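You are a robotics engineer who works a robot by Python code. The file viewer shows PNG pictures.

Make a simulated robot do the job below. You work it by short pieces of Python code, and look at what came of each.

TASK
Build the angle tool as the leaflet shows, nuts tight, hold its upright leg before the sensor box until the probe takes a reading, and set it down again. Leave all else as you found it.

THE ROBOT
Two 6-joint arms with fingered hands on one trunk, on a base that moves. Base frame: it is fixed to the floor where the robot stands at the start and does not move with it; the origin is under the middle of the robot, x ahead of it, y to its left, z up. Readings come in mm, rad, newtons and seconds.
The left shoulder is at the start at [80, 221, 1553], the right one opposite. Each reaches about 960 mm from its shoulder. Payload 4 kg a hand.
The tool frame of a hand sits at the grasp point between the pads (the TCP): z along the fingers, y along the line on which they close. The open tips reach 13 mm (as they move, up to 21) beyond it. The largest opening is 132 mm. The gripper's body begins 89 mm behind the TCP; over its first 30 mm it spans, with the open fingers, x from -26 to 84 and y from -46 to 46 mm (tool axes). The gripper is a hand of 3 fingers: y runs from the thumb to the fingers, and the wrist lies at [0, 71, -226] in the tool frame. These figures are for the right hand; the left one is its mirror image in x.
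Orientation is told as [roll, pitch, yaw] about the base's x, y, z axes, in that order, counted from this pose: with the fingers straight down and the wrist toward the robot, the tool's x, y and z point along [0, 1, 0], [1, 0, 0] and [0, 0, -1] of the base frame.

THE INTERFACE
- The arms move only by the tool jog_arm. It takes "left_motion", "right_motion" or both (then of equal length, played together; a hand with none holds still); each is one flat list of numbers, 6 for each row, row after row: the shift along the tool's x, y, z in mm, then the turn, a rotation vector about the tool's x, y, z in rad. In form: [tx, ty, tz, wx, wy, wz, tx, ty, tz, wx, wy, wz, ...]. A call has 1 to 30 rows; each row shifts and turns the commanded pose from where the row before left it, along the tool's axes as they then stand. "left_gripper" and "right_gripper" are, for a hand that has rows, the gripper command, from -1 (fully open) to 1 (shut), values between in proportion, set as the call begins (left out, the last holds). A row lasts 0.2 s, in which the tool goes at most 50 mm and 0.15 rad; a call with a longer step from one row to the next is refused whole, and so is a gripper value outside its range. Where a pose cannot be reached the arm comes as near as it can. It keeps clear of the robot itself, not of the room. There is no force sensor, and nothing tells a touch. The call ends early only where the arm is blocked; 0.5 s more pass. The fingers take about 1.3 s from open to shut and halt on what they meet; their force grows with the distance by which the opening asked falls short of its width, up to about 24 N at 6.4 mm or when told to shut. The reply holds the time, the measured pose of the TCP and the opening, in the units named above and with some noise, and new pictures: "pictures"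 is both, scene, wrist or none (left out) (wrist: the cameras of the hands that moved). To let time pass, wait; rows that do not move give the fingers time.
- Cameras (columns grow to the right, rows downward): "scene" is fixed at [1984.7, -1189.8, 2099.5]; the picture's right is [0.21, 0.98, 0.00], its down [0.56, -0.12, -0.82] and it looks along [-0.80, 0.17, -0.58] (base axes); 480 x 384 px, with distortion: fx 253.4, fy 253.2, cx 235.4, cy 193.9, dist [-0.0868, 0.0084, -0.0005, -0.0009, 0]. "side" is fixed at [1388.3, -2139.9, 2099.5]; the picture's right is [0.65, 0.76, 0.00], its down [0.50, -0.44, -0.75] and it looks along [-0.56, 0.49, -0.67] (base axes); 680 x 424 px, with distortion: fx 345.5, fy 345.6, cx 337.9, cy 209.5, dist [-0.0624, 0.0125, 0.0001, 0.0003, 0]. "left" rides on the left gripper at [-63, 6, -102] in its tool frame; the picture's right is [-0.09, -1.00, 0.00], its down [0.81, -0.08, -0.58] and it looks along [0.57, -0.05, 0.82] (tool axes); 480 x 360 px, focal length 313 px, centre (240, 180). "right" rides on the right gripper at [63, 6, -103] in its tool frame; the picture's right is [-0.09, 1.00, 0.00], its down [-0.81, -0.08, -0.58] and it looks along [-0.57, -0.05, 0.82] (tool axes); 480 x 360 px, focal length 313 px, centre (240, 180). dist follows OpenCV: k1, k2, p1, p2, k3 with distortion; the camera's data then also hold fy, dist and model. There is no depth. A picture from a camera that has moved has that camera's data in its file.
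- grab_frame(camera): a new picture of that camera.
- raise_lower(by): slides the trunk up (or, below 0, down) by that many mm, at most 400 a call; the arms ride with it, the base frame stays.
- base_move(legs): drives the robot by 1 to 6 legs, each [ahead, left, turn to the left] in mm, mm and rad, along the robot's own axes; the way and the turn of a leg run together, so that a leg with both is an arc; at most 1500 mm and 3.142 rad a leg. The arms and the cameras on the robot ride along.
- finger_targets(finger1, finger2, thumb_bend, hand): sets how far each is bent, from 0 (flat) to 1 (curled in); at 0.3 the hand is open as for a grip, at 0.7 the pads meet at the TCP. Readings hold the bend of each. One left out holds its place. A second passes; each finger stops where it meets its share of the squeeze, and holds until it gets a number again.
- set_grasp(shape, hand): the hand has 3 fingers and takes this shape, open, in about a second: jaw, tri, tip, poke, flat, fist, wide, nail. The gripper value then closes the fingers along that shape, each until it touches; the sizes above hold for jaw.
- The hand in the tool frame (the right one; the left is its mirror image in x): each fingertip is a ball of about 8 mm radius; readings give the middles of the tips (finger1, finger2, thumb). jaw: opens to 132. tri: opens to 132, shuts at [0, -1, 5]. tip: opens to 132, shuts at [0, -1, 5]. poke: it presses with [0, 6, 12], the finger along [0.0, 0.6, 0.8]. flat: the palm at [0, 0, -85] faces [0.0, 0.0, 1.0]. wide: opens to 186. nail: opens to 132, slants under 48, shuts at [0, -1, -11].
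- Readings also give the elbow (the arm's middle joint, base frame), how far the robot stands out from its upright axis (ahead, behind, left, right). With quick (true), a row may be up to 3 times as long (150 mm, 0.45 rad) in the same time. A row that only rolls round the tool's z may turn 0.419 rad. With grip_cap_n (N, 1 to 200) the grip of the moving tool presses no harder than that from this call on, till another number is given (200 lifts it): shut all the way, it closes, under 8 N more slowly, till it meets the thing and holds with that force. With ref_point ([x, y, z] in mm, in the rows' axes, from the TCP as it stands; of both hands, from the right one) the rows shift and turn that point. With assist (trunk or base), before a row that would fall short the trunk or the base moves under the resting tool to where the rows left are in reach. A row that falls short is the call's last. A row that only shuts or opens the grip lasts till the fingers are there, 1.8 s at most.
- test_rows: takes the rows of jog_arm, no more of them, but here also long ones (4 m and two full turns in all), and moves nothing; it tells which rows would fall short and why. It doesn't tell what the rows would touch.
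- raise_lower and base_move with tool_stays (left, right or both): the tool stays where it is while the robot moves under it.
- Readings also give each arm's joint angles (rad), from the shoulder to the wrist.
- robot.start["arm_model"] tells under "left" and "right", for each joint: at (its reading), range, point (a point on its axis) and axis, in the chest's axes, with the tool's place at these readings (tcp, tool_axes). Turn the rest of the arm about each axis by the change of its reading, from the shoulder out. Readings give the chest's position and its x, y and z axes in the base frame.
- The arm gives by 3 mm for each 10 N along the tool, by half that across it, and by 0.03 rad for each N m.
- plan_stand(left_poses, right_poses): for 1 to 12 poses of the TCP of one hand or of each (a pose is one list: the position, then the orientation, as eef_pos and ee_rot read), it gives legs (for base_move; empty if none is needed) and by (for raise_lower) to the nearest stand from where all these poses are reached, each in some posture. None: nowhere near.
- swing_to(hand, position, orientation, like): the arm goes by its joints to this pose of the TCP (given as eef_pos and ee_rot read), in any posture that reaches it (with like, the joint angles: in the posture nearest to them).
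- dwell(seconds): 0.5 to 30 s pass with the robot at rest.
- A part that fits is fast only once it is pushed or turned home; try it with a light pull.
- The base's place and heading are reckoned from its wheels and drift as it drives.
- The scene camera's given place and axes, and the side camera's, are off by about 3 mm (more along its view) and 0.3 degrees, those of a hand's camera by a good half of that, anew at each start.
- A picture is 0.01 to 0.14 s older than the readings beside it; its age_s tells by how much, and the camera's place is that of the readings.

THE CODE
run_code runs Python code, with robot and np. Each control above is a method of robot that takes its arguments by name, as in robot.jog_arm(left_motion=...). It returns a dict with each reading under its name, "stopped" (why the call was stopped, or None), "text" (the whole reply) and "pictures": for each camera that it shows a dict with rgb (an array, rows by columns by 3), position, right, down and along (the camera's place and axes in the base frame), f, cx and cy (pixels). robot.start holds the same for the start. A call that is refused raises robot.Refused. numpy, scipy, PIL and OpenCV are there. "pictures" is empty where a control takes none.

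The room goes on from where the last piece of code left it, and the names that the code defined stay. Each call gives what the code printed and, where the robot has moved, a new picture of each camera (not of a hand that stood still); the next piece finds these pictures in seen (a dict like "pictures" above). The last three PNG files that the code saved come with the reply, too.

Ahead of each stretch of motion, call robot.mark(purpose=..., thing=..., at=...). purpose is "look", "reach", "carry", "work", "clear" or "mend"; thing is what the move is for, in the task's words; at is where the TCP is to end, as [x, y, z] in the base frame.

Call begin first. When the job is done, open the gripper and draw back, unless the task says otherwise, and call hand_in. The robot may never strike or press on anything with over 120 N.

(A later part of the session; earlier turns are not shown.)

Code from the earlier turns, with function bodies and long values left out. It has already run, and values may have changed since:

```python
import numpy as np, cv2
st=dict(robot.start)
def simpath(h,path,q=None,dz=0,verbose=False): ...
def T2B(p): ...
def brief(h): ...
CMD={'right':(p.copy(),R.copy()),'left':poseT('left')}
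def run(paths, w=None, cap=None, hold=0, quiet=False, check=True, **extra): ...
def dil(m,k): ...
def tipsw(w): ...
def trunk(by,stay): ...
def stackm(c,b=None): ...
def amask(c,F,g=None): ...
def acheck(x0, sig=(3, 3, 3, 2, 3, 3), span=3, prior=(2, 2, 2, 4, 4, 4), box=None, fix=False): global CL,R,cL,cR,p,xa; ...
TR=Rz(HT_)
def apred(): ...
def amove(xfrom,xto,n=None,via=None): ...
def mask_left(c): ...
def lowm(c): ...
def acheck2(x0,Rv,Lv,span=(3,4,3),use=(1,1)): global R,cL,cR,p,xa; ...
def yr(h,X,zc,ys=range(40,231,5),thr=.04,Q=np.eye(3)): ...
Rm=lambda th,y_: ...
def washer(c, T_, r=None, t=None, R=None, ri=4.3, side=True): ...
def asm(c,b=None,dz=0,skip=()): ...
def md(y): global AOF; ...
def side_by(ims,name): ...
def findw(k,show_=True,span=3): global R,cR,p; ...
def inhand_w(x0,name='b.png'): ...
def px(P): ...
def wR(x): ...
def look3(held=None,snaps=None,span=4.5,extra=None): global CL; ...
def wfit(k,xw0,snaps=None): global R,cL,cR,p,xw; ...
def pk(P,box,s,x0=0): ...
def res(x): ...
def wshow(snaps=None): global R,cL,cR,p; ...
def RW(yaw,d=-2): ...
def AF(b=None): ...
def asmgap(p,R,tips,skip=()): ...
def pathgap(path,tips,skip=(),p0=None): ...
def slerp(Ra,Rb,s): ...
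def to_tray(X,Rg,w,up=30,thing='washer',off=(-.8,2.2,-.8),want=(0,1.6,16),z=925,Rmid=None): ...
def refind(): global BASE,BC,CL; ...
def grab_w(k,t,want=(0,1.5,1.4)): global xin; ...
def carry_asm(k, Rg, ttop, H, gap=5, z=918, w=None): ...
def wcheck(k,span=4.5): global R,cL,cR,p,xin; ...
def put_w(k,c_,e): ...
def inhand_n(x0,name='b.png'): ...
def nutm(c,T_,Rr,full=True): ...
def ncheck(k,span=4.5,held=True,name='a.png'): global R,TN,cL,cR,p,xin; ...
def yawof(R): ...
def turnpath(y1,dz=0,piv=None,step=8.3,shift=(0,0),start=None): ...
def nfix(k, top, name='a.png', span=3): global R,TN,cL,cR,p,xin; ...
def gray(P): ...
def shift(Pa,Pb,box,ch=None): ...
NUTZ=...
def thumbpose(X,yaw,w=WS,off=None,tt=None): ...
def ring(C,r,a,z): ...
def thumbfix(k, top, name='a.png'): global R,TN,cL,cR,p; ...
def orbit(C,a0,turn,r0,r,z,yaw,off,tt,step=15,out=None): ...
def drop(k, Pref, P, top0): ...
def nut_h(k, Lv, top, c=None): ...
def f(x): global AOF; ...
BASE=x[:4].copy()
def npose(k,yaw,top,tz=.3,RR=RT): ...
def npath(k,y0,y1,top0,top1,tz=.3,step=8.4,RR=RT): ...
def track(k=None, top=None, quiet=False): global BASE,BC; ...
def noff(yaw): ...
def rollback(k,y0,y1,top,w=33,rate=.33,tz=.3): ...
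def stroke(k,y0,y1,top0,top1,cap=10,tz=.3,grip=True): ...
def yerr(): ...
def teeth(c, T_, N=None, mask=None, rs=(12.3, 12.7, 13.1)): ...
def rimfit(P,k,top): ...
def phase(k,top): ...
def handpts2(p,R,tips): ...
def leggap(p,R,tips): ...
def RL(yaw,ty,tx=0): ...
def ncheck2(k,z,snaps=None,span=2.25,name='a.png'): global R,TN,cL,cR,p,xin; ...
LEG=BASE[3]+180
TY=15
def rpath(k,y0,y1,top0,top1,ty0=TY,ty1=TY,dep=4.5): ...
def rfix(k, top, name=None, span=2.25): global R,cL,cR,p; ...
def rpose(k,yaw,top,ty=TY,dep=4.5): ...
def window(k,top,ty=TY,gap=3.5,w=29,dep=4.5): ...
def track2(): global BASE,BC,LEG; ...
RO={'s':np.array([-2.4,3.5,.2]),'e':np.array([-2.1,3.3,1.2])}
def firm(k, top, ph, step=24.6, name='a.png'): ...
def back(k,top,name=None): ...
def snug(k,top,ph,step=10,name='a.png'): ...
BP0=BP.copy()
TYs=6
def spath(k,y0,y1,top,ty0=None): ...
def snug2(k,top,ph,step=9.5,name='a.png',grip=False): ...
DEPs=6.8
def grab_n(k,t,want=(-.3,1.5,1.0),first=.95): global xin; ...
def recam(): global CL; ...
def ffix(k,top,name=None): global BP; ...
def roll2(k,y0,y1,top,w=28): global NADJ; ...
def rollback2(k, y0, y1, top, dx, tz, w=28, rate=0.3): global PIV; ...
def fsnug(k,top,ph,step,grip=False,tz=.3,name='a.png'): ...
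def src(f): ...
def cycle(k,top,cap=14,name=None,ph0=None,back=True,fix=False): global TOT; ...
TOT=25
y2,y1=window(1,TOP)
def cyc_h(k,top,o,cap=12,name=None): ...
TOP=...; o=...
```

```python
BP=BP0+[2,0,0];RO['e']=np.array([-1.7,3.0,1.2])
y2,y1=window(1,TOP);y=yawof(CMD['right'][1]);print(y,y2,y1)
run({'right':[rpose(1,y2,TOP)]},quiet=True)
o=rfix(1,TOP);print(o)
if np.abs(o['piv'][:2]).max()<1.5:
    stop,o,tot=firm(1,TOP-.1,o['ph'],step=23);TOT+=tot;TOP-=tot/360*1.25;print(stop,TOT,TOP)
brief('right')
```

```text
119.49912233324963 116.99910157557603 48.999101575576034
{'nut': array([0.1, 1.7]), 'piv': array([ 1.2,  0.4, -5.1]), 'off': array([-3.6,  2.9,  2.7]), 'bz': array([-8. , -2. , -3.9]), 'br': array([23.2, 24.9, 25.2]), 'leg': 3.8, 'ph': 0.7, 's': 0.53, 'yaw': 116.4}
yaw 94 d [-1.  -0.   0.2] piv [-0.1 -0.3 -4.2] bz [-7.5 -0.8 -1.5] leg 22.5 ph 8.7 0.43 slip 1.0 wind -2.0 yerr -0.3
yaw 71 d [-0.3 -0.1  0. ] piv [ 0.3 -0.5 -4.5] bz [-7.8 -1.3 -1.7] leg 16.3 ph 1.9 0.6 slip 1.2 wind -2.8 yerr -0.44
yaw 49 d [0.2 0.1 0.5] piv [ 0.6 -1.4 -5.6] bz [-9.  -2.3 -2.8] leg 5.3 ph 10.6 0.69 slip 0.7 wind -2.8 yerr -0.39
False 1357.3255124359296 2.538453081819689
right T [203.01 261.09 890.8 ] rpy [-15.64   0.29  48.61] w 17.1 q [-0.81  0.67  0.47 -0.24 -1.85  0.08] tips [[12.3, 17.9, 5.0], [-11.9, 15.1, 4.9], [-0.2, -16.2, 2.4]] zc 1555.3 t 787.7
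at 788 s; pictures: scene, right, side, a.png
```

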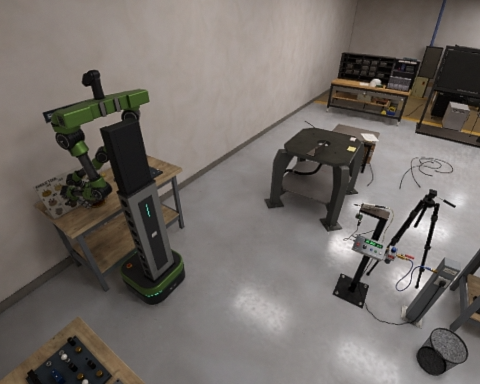

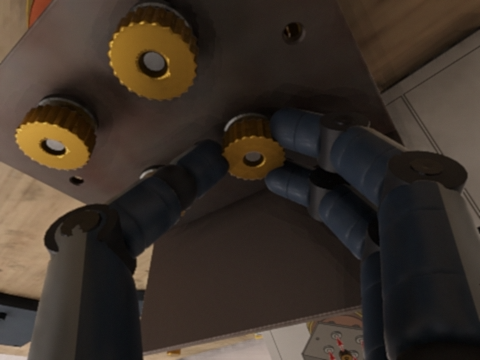

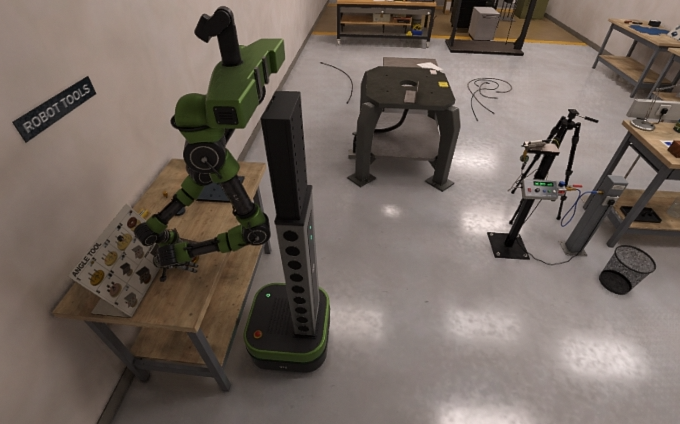

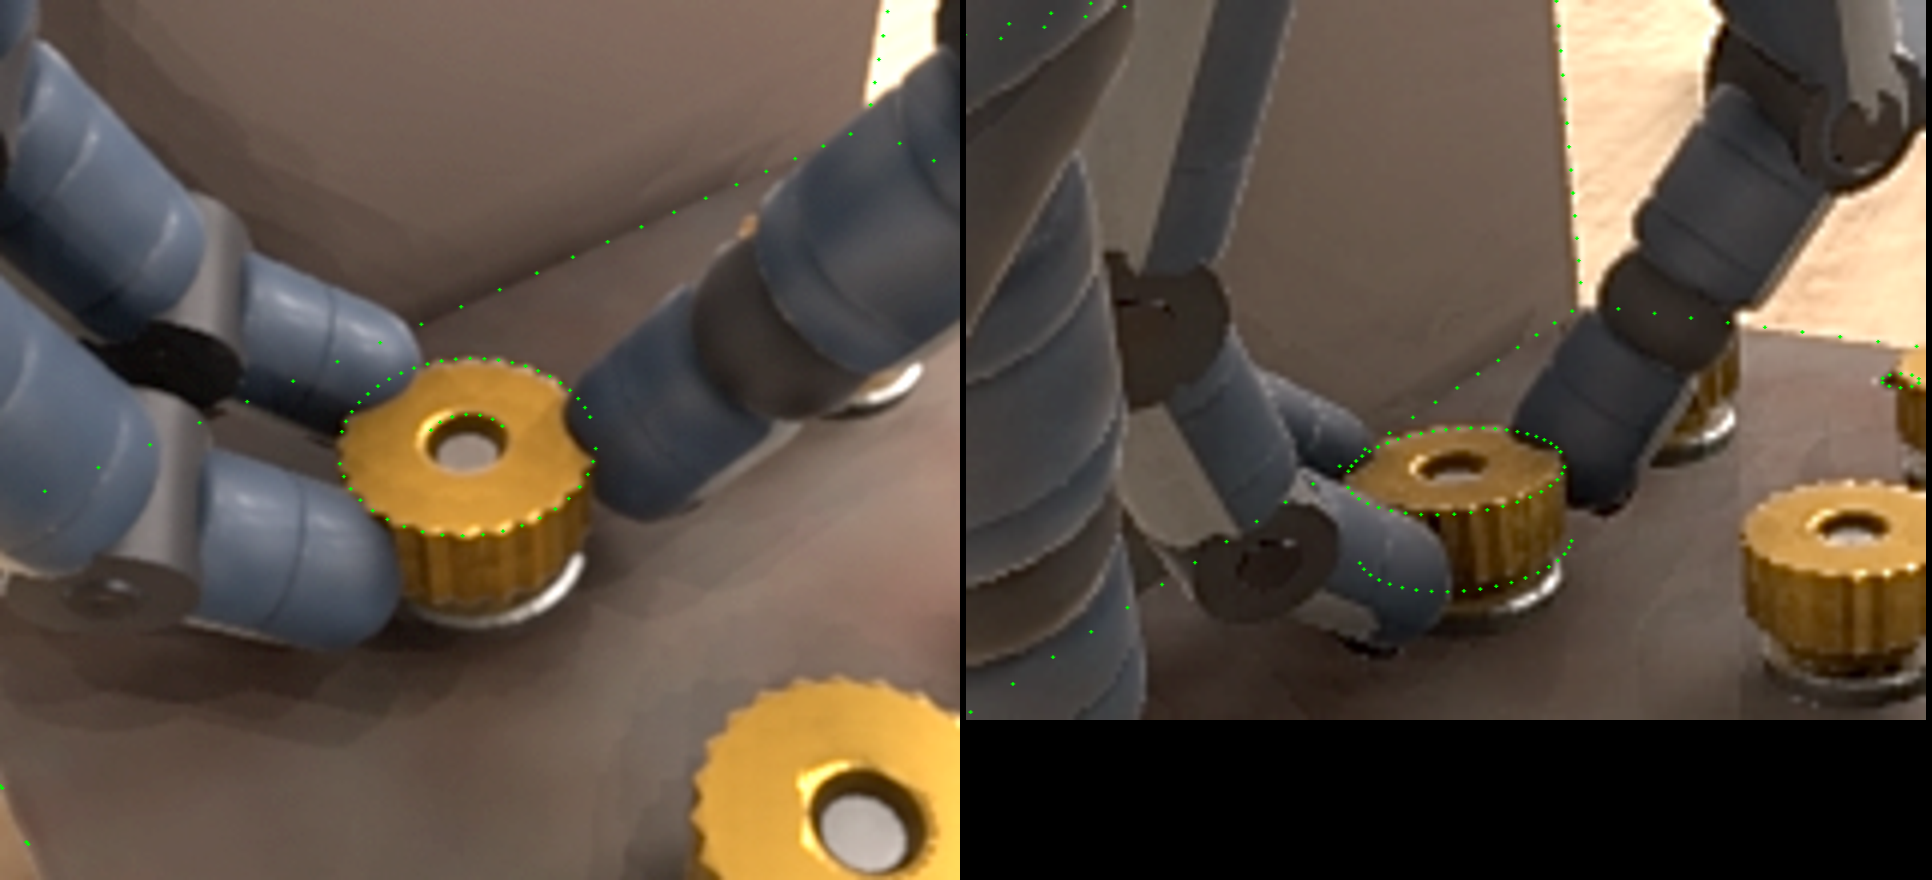

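```python
BP=BP0+[2.3,0,0]
o=back(1,TOP)
def firm2(k,top,o,steps):
    global TOT
    _,ye=window(k,top);first=st['right_grip_width']>22
    for step in steps:
        y=yawof(CMD['right'][1]);y1=max(ye,y-step)
        if y-y1<5: break
        path=rpath(k,y,y1,top,top);ph=o['ph']
        if first: run({'right':[CMD['right']]+path},w=0,cap=200,quiet=True)
        else: run({'right':path},quiet=True)
        d=track2();o=rfix(k,top,'a.png');tp=np.array(st['right_fingertips']);wu=tp[1,1]-tp[0,1]
        slip=((o['ph']-ph+(y-y1))+2)%15-2;TOT+=y-y1-slip;first=False
        print('yaw',round(y1),'d',d[[0,1,3]],'piv',o['piv'],'bz',o['bz'],'leg',o['leg'],'ph',o['ph'],o['s'],'slip',round(slip,1),'wind',round(wu,1),'yerr',yerr(),'TOT',round(TOT))
        if slip>5.5 or wu>1.5 or wu<-8 or d[3]<-1.3: break
    return o
if np.abs(o['piv'][:2]).max()<1.6: o=firm2(1,TOP-.05,o,[16.5,16.5,12,12,12])
brief('right')
```

```text
back [ 0.6  0.6  0.  -1. ] {'nut': array([-1.2,  0.1]), 'piv': array([-0.6,  0.3, -4.2]), 'off': array([-1.1,  4.7,  1.8]), 'bz': array([-7.6, -2.1, -2.7]), 'br': array([23.4, 25.7, 24.5]), 'leg': 6.2, 'ph': 11.1, 's': 0.52, 'yaw': 117.1}
yaw 101 d [-0.1 -0.4 -0.4] piv [-0.8 -0.1 -5.4] bz [-7.8 -2.2 -3.4] leg 21.0 ph 0.0 0.52 slip 5.4 wind 0.7 yerr -0.18 TOT 1368
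yaw 84 d [ 0.5 -0.4 -0.4] piv [-0.4  0.  -5.8] bz [-8.3 -2.5 -3.6] leg 21.1 ph 0.7 0.58 slip 2.2 wind 0.7 yerr -0.18 TOT 1383
yaw 72 d [ 0.4 -0.4 -0.7] piv [-0.9  0.4 -5.3] bz [-7. -2. -3.] leg 18.9 ph 5.0 0.68 slip 1.3 wind 1.0 yerr 0.01 TOT 1393
yaw 60 d [ 0.7 -0.5  0.2] piv [-0.8  0.5 -5.5] bz [-7.3 -2.3 -3.3] leg 13.2 ph 10.2 0.67 slip 2.2 wind 1.0 yerr 0.15 TOT 1403
yaw 50 d [ 1.8 -1.1 -1.1] piv [-1.6  1.5 -4.6] bz [-6.  -1.1 -2.7] leg 9.6 ph 2.0 0.71 slip 2.4 wind 1.4 yerr 0.16 TOT 1411
right T [203.44 260.95 890.  ] rpy [-15.36   0.17  49.99] w 18.2 q [-0.81  0.66  0.49 -0.26 -1.85  0.05] tips [[11.6, 15.1, 3.5], [-11.7, 16.5, 4.8], [0.5, -15.7, 3.0]] zc 1554.8 t 796.3
at 796 s; pictures: scene, side, a.png
```

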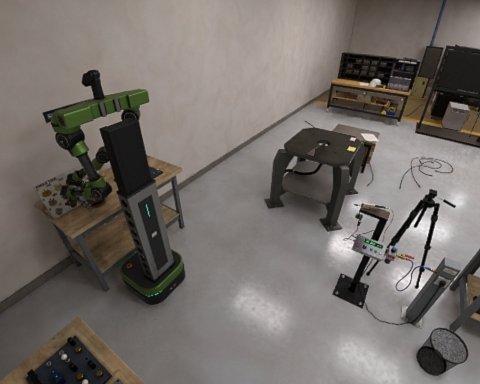

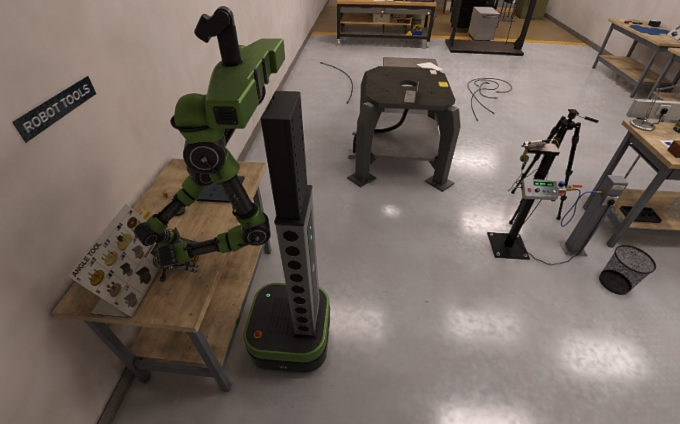

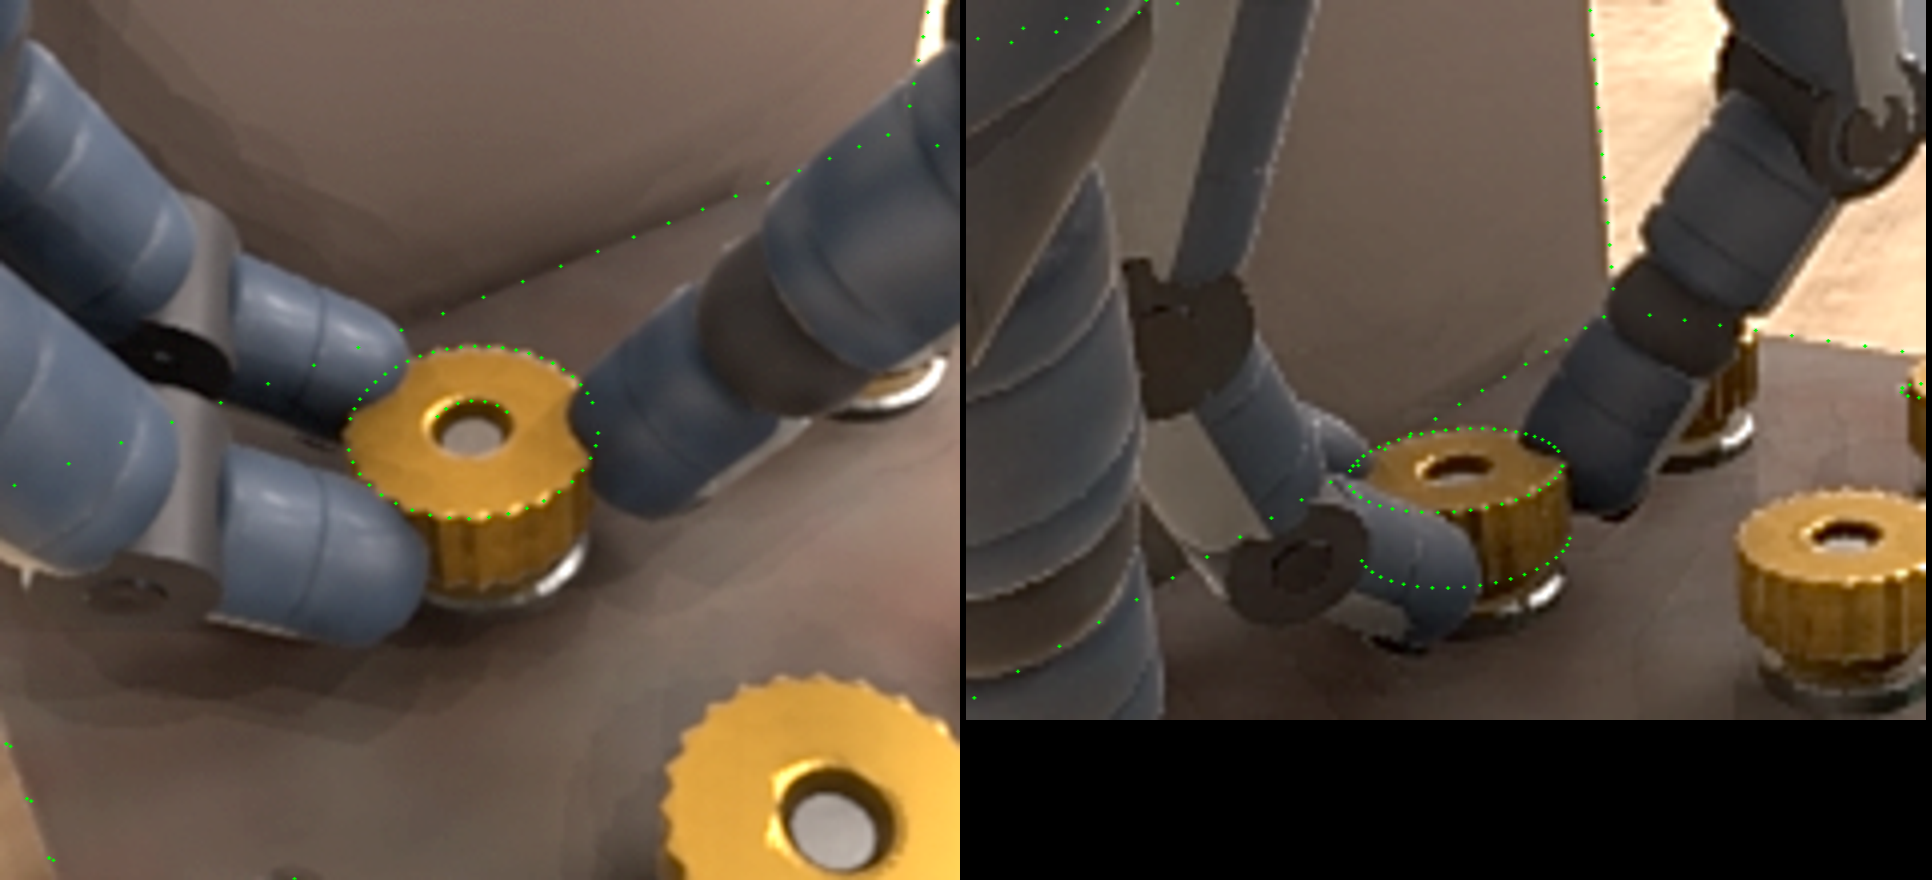

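```python
TOT=1408;TOP=2.4;NUTZ[1]=890.5
BP=BP0+[3.1,0,0]
y2,y1=window(1,TOP,ty=TYs,dep=DEPs);print(y2,y1,LEG,BASE)
y=yawof(CMD['right'][1]);y2=y2-1
RO['e']=np.array([-2.2,3.3,1.3])
def blend(k,y0,y1,top):
    n=int(np.ceil(abs(y1-y0)/7.6));out=[]
    for i in range(1,n+1):
        s=i/n;u=np.clip((s-.25)/.6,0,1);out.append(rpose(k,y0+(y1-y0)*s,top,TY+(TYs-TY)*u,4.5+(DEPs-4.5)*u))
    return out
path=[CMD['right']]+blend(1,y,y2,TOP)
print([round(leggap(a-[-2.2,3.6,1.5],b,tipsw(29)),1) for a,b in path],pathgap(path,tipsw(29),skip=(1,)))
print(simpath('right',[(T2B(a),TR@b) for a,b in path+spath(1,y2,y1,TOP)]))
```

```text
106.83046387084835 58.83046387084835 76.83046387084835 [ 174.4   237.2   834.06 -103.17]
[np.float64(6.9), np.float64(7.8), np.float64(11.7), np.float64(14.8), np.float64(17.2), np.float64(19.8), np.float64(18.0), np.float64(10.6), np.float64(4.6)] (3.7, 'plate', array([206., 262., 890.]))
([np.float64(0.16), np.float64(0.14), np.float64(0.14), np.float64(0.16), np.float64(0.19), np.float64(0.22), np.float64(0.26), np.float64(0.3), np.float64(0.35), np.float64(0.29), np.float64(0.25), np.float64(0.21), np.float64(0.18), np.float64(0.16), np.float64(0.16)], array([-0.75,  0.63,  0.  ,  0.56, -0.26, -1.85, -0.23]))
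at 796 s; pictures: none, as the robot has not moved
```

```python
run({'right':path},w=29,cap=200,quiet=True)
d=track2();o=rfix(1,TOP,'b.png');print(d,o,BASE)
```

```text
[-0.5  0.8  0.  -0.7] {'nut': array([0.4, 1.7]), 'piv': array([ 0.4, -0.2, -7.7]), 'off': array([-2.8,  3.1,  2.8]), 'bz': array([-8.7, -6.8, -6.8]), 'br': array([20.6, 23.8, 22.9]), 'leg': 5.3, 'ph': 2.2, 's': 0.58, 'yaw': 104.5} [ 174.1   237.48  834.06 -103.61]
at 799 s; pictures: scene, right, side, b.png
```

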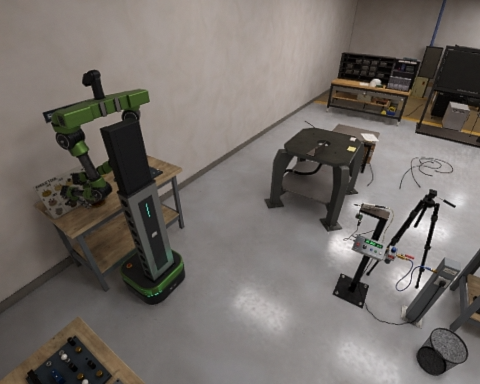

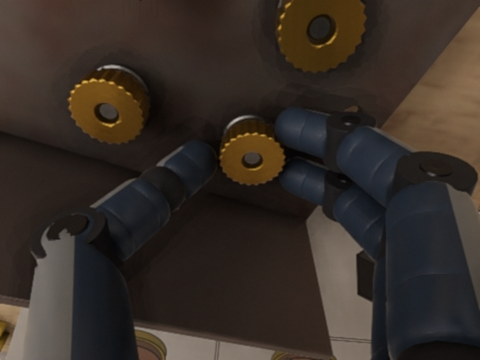

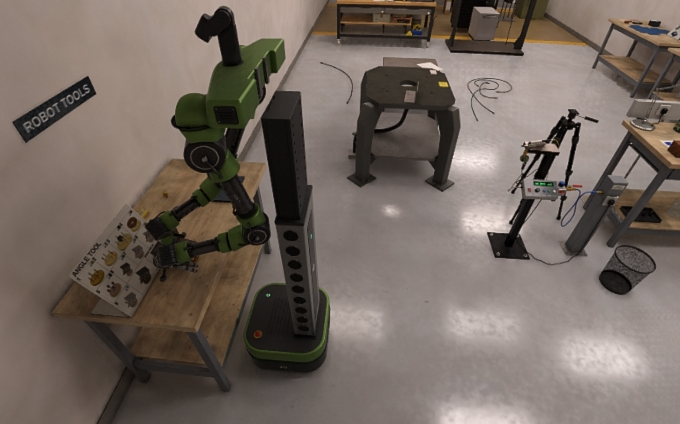

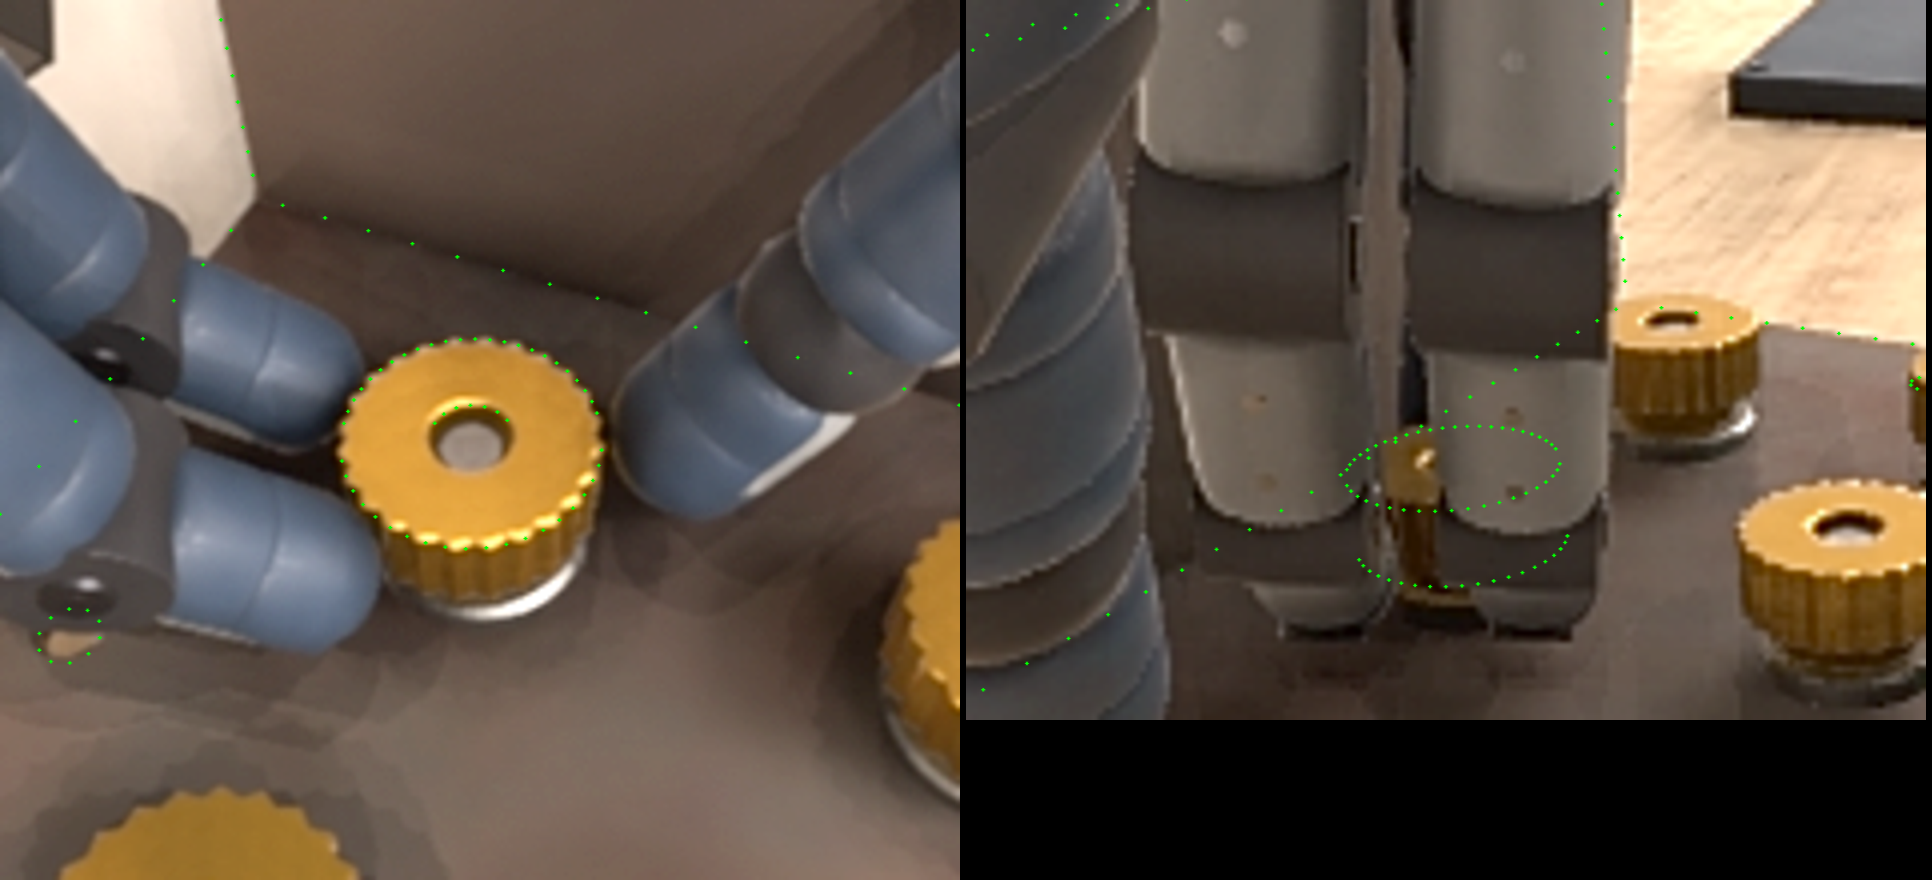

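```python
RO['s']=RO['s']+[-.2,0,.7];RO['e']=RO['e']+[0,0,.7]
for i in range(5):
    if yawof(CMD['right'][1])-9.5<window(1,TOP,ty=TYs,dep=DEPs,w=20)[1]: print('window end');break
    o,turn,d=snug2(1,TOP,o['ph'],9.5,grip=(i==0));TOT+=turn+min(0,d[3])*.6;print(round(TOT,1))
    if (turn<4 and i>0) or d[3]<-1.6: break
brief('right')
```

```text
yaw 96 d [-0.4  0.3 -0.3] piv [ 1.1 -1.3 -7.5] bz [-9.1 -6.6 -5.2] leg 14.2 ph 2.5 0.53 nut turned -0.3 wind -4.5 yerr -0.28
1407.5
yaw 87 d [-0.6  0.1 -0.3] piv [ 0.6 -1.2 -6.5] bz [-8.  -5.6 -4.1] leg 18.4 ph 1.1 0.62 nut turned 1.4 wind -5.5 yerr 0.23
1408.7
right T [209.12 259.19 889.2 ] rpy [-6.07  0.86 87.06] w 17.3 q [-0.8   0.5   0.79 -0.53 -1.78 -0.66] tips [[11.6, 19.3, 5.0], [-12.2, 13.8, 5.1], [-0.4, -15.0, 2.9]] zc 1554.5 t 802.4
at 802 s; pictures: scene, right, side, a.png
```

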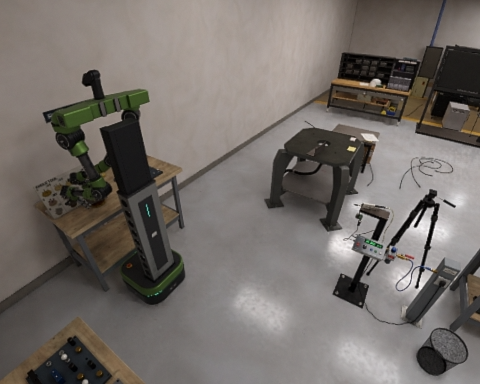

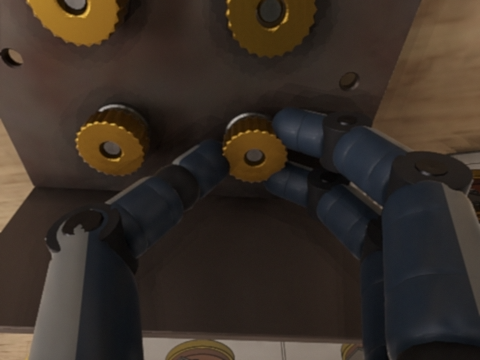

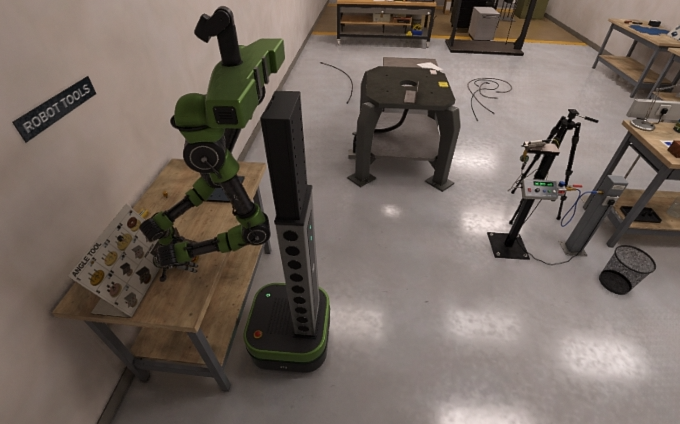

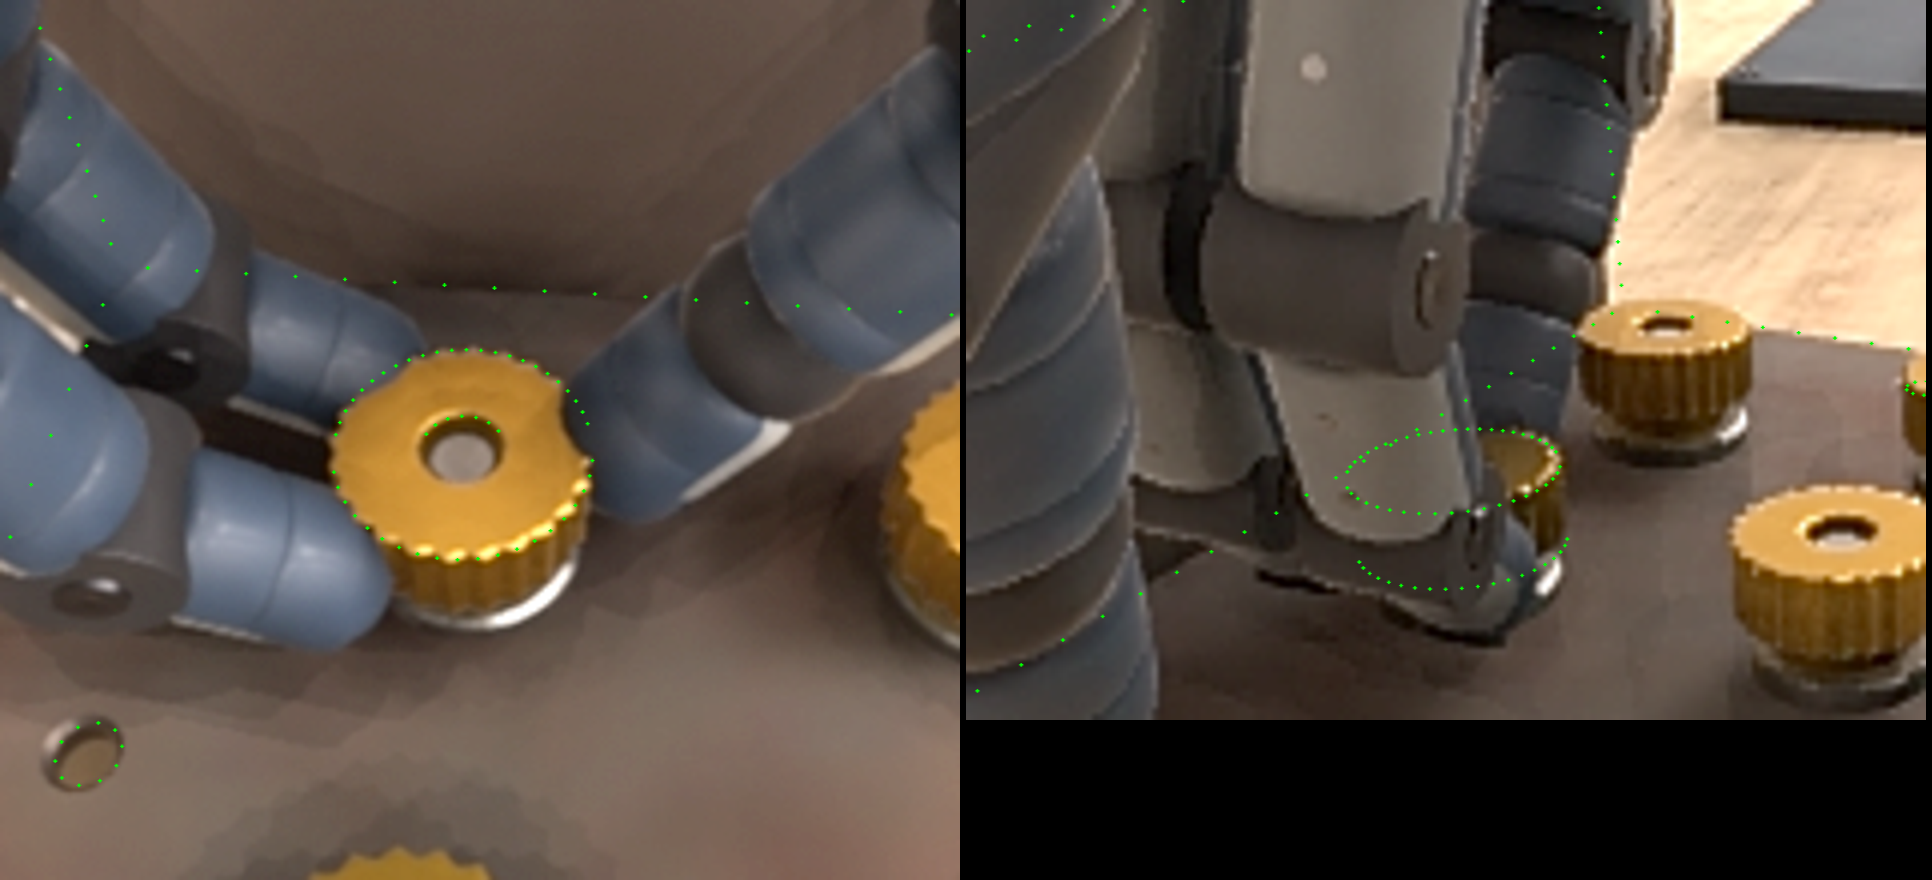

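```python
for dx in (1.9,1.0):
    BP=BP0+[dx,0,0]
    o,turn,d=snug2(1,TOP,o['ph'],9.5);TOT+=turn+min(0,d[3])*.6;print(round(TOT,1))
    if d[3]<-1.3 or np.abs(d[:2]).max()>1.5: break
brief('right')
```

```text
yaw 77 d [-0.3  0.  -0.1] piv [ 1.4 -1.6 -6.4] bz [-8.1 -5.5 -4.1] leg 16.3 ph 8.7 0.62 nut turned 7.4 wind -5.5 yerr -0.01
1416.1
yaw 68 d [-0.5  0.1  0. ] piv [ 1.7 -2.1 -6.3] bz [-8.1 -5.5 -4.2] leg 11.2 ph 1.1 0.71 nut turned 7.6 wind -5.5 yerr -0.02
1423.7
right T [206.59 258.17 889.1 ] rpy [-6.36  0.57 67.81] w 17.2 q [-0.77  0.58  0.65 -0.36 -1.86 -0.36] tips [[11.6, 19.3, 5.0], [-12.2, 13.8, 5.1], [-0.4, -15.0, 2.9]] zc 1556.1 t 804.2
at 804 s; pictures: scene, right, side, a.png
```

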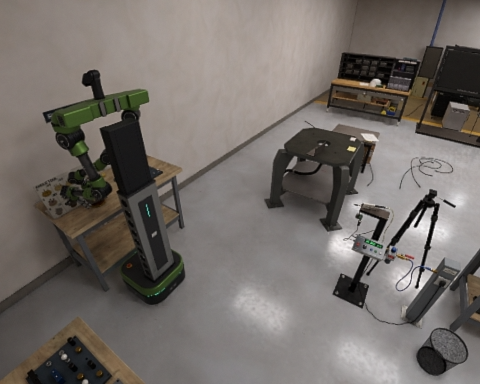

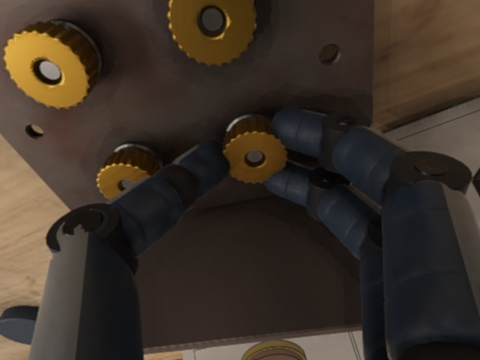

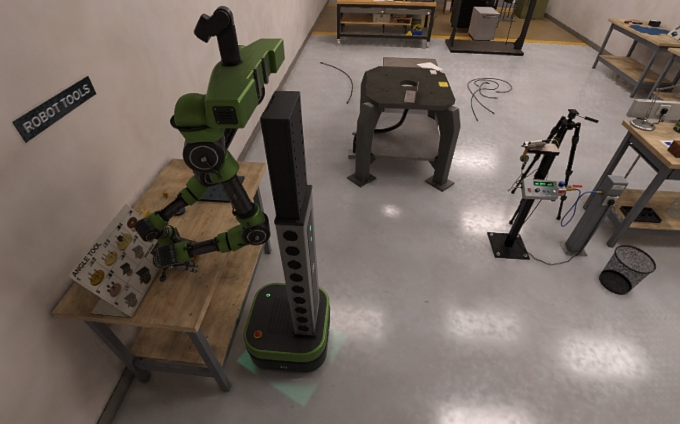

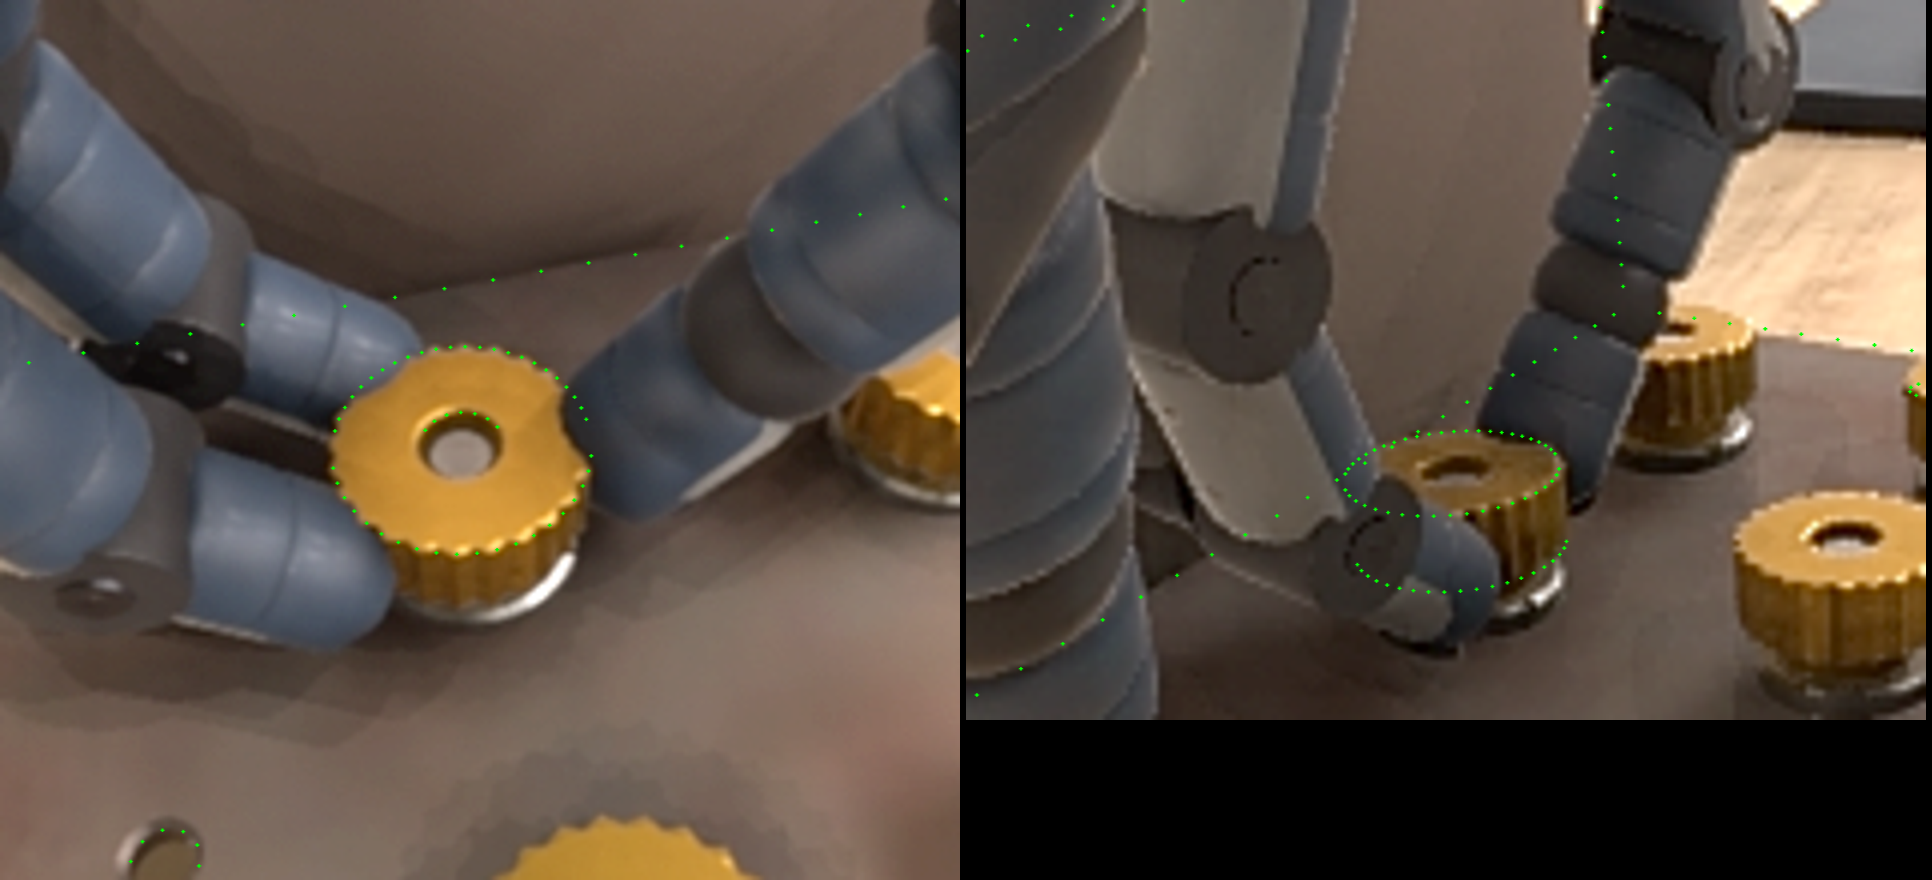

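```python
print(window(1,TOP,ty=TYs,dep=DEPs,w=20),window(1,TOP,ty=TYs,dep=DEPs,w=29),yawof(CMD['right'][1]))
BP=BP0+[.6,0,0]
o,turn,d=snug2(1,TOP,o['ph'],8.5);TOT+=turn+min(0,d[3])*.6;print(round(TOT,1),BASE)
brief('right')
```

```text
(np.float64(109.03970776741615), np.float64(54.03970776741615)) (np.float64(108.03970776741615), np.float64(55.03970776741615)) 67.83046387084836
yaw 59 d [0.3 0.3 0. ] piv [-0.1 -1.8 -5.1] bz [-5.2 -4.6 -3.2] leg 9.3 ph 11.0 0.71 nut turned 5.1 wind -2.2 yerr -0.29
1428.8 [ 173.22  237.73  834.06 -103.94]
right T [204.61 258.14 888.  ] rpy [-6.47  0.69 59.04] w 17.5 q [-0.76  0.62  0.58 -0.27 -1.87 -0.22] tips [[11.6, 18.1, 3.3], [-11.6, 15.9, 5.5], [-0.4, -15.0, 2.9]] zc 1556.2 t 805.3
at 805 s; pictures: scene, right, side, a.png
```

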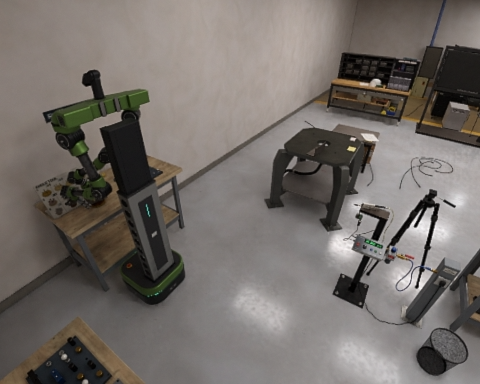

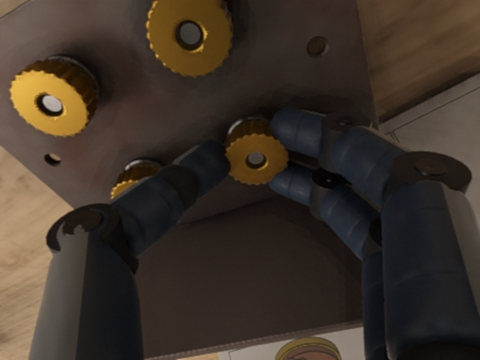

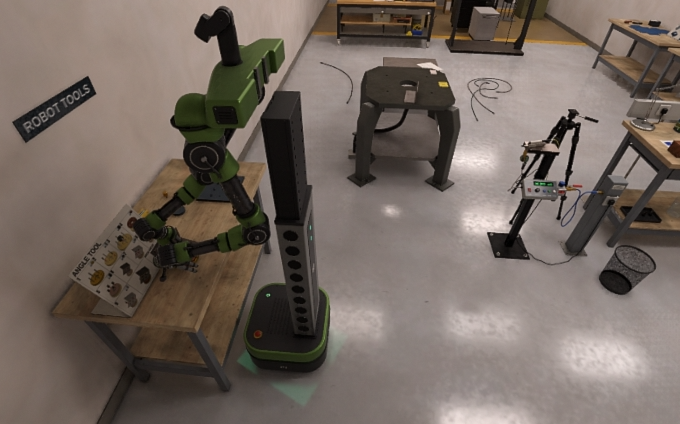

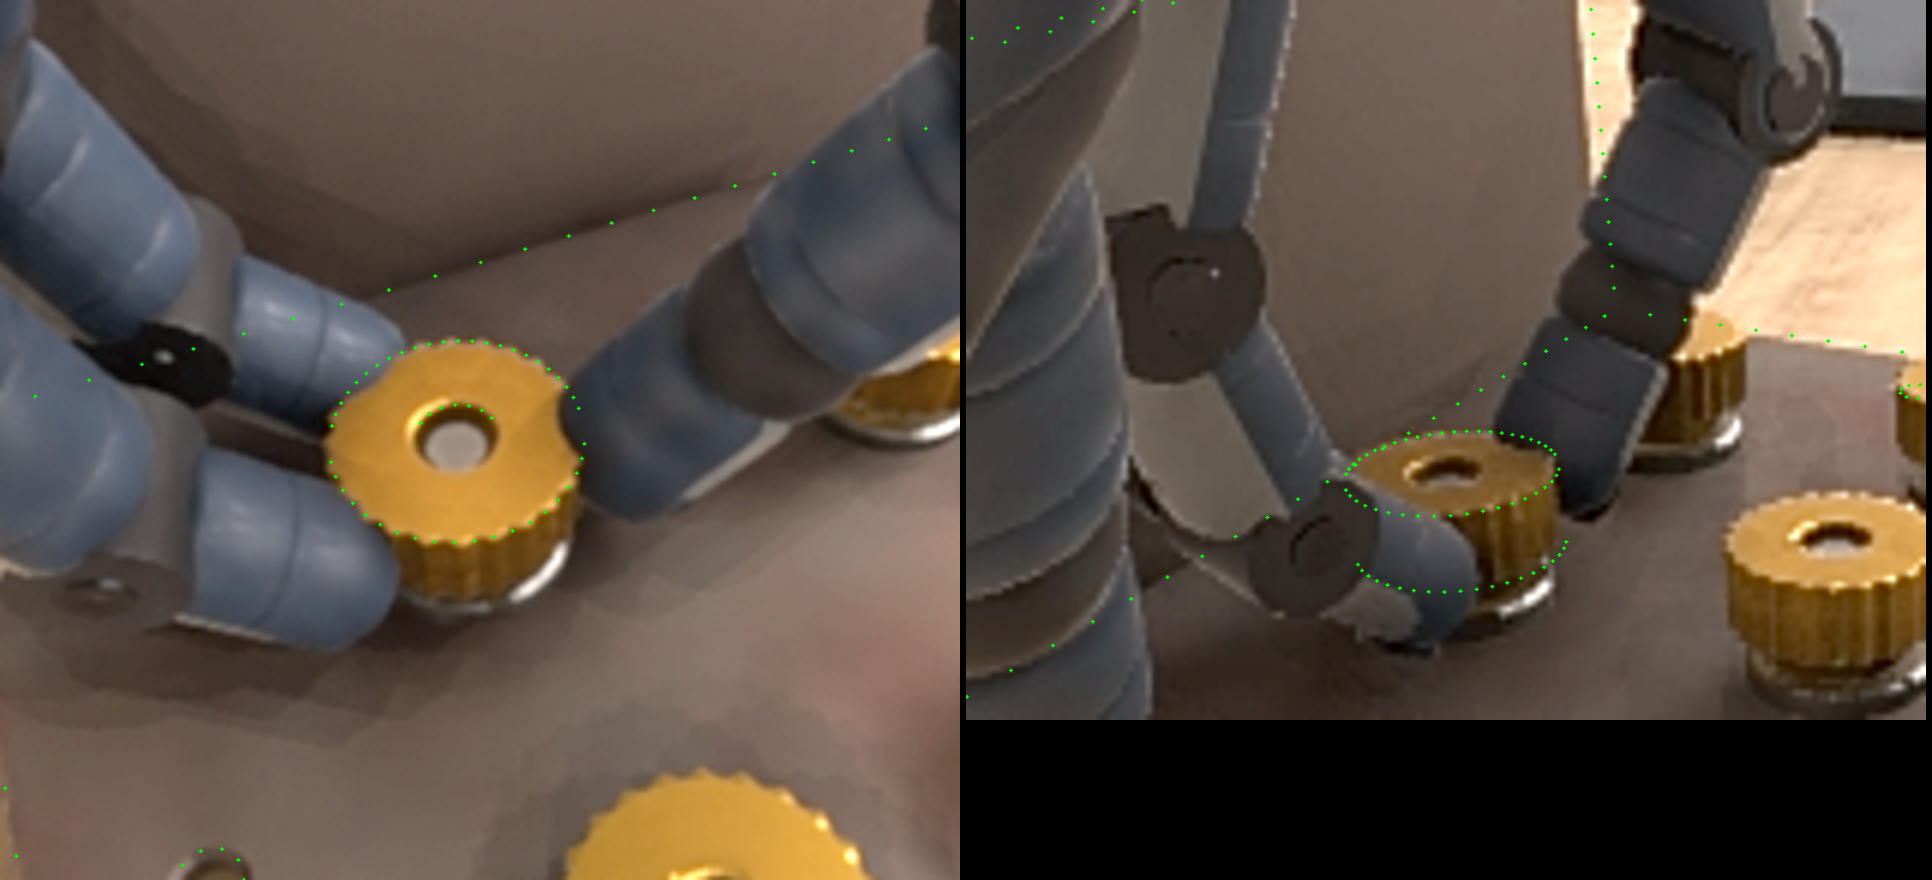

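```python
y=yawof(CMD['right'][1]);BP=BP0+[2.9,0,0]
y2=window(1,TOP,ty=TYs,dep=DEPs)[0]-9
path=[CMD['right']]+spath(1,y,y2,TOP)
print(y2,[round(leggap(a-[-2.2,3.6,1.5],b,tipsw(29)),1) for a,b in path],pathgap(path,tipsw(29),skip=(1,)))
run({'right':path},w=30,cap=200,quiet=True)
d=track2();o=rfix(1,TOP,'b.png');print(d,o,BASE);brief('right')
if np.abs(o['piv'][:2]).max()<1.5:
    for i,dx in enumerate((1.7,1.3,1.1,1.1)):
        BP=BP0+[dx,0,0]
        o,turn,d=snug2(1,TOP,o['ph'],9.5,grip=(i==0));TOT+=turn+min(0,d[3])*.6;print(round(TOT,1))
        if (turn<3.5 and i>0) or d[3]<-1.3 or np.abs(d[:2]).max()>1.6: break
brief('right')
```

```text
97.05769858843809 [np.float64(7.3), np.float64(10.6), np.float64(15.9), np.float64(19.2), np.float64(18.5), np.float64(11.8)] (3.8, 'plate', array([201., 261., 890.]))
[ 0.3  0.1  0.  -0.1] {'nut': array([-0.2,  1.3]), 'piv': array([-0.5, -1. , -5.9]), 'off': array([-1.7,  4.2,  1.6]), 'bz': array([-7. , -5.1, -4.1]), 'br': array([23.1, 24.7, 27. ]), 'leg': 13.1, 'ph': 11.0, 's': 0.6, 'yaw': 95.5} [ 173.42  237.77  834.06 -103.98]
right T [206.64 259.65 889.5 ] rpy [-6.13  0.63 96.28] w 31.9 q [-0.81  0.45  0.88 -0.59 -1.74 -0.81] tips [[11.7, 23.6, 4.7], [-11.7, 23.4, 5.2], [-0.7, -24.2, 3.5]] zc 1554.3 t 808.8
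yaw 88 d [-0.5 -0.4 -0.1] piv [ 1.1 -0.1 -6.8] bz [-8.3 -5.9 -5.4] leg 20.3 ph 11.1 0.55 nut turned -0.1 wind -3.2 yerr -0.21
1428.6
yaw 78 d [ 0.3  0.1 -0.1] piv [-0.4 -0.4 -6.1] bz [-7.3 -5.2 -4.4] leg 20.2 ph 10.3 0.62 nut turned 0.8 wind -0.4 yerr -0.11
1429.4
right T [204.74 259.13 890.  ] rpy [-6.36  0.57 77.95] w 19.1 q [-0.79  0.53  0.73 -0.45 -1.83 -0.52] tips [[11.2, 16.5, 4.5], [-11.7, 16.1, 5.0], [-0.1, -16.8, 3.4]] zc 1555.1 t 811.7
at 812 s; pictures: scene, right, side, b.png, a.png
```

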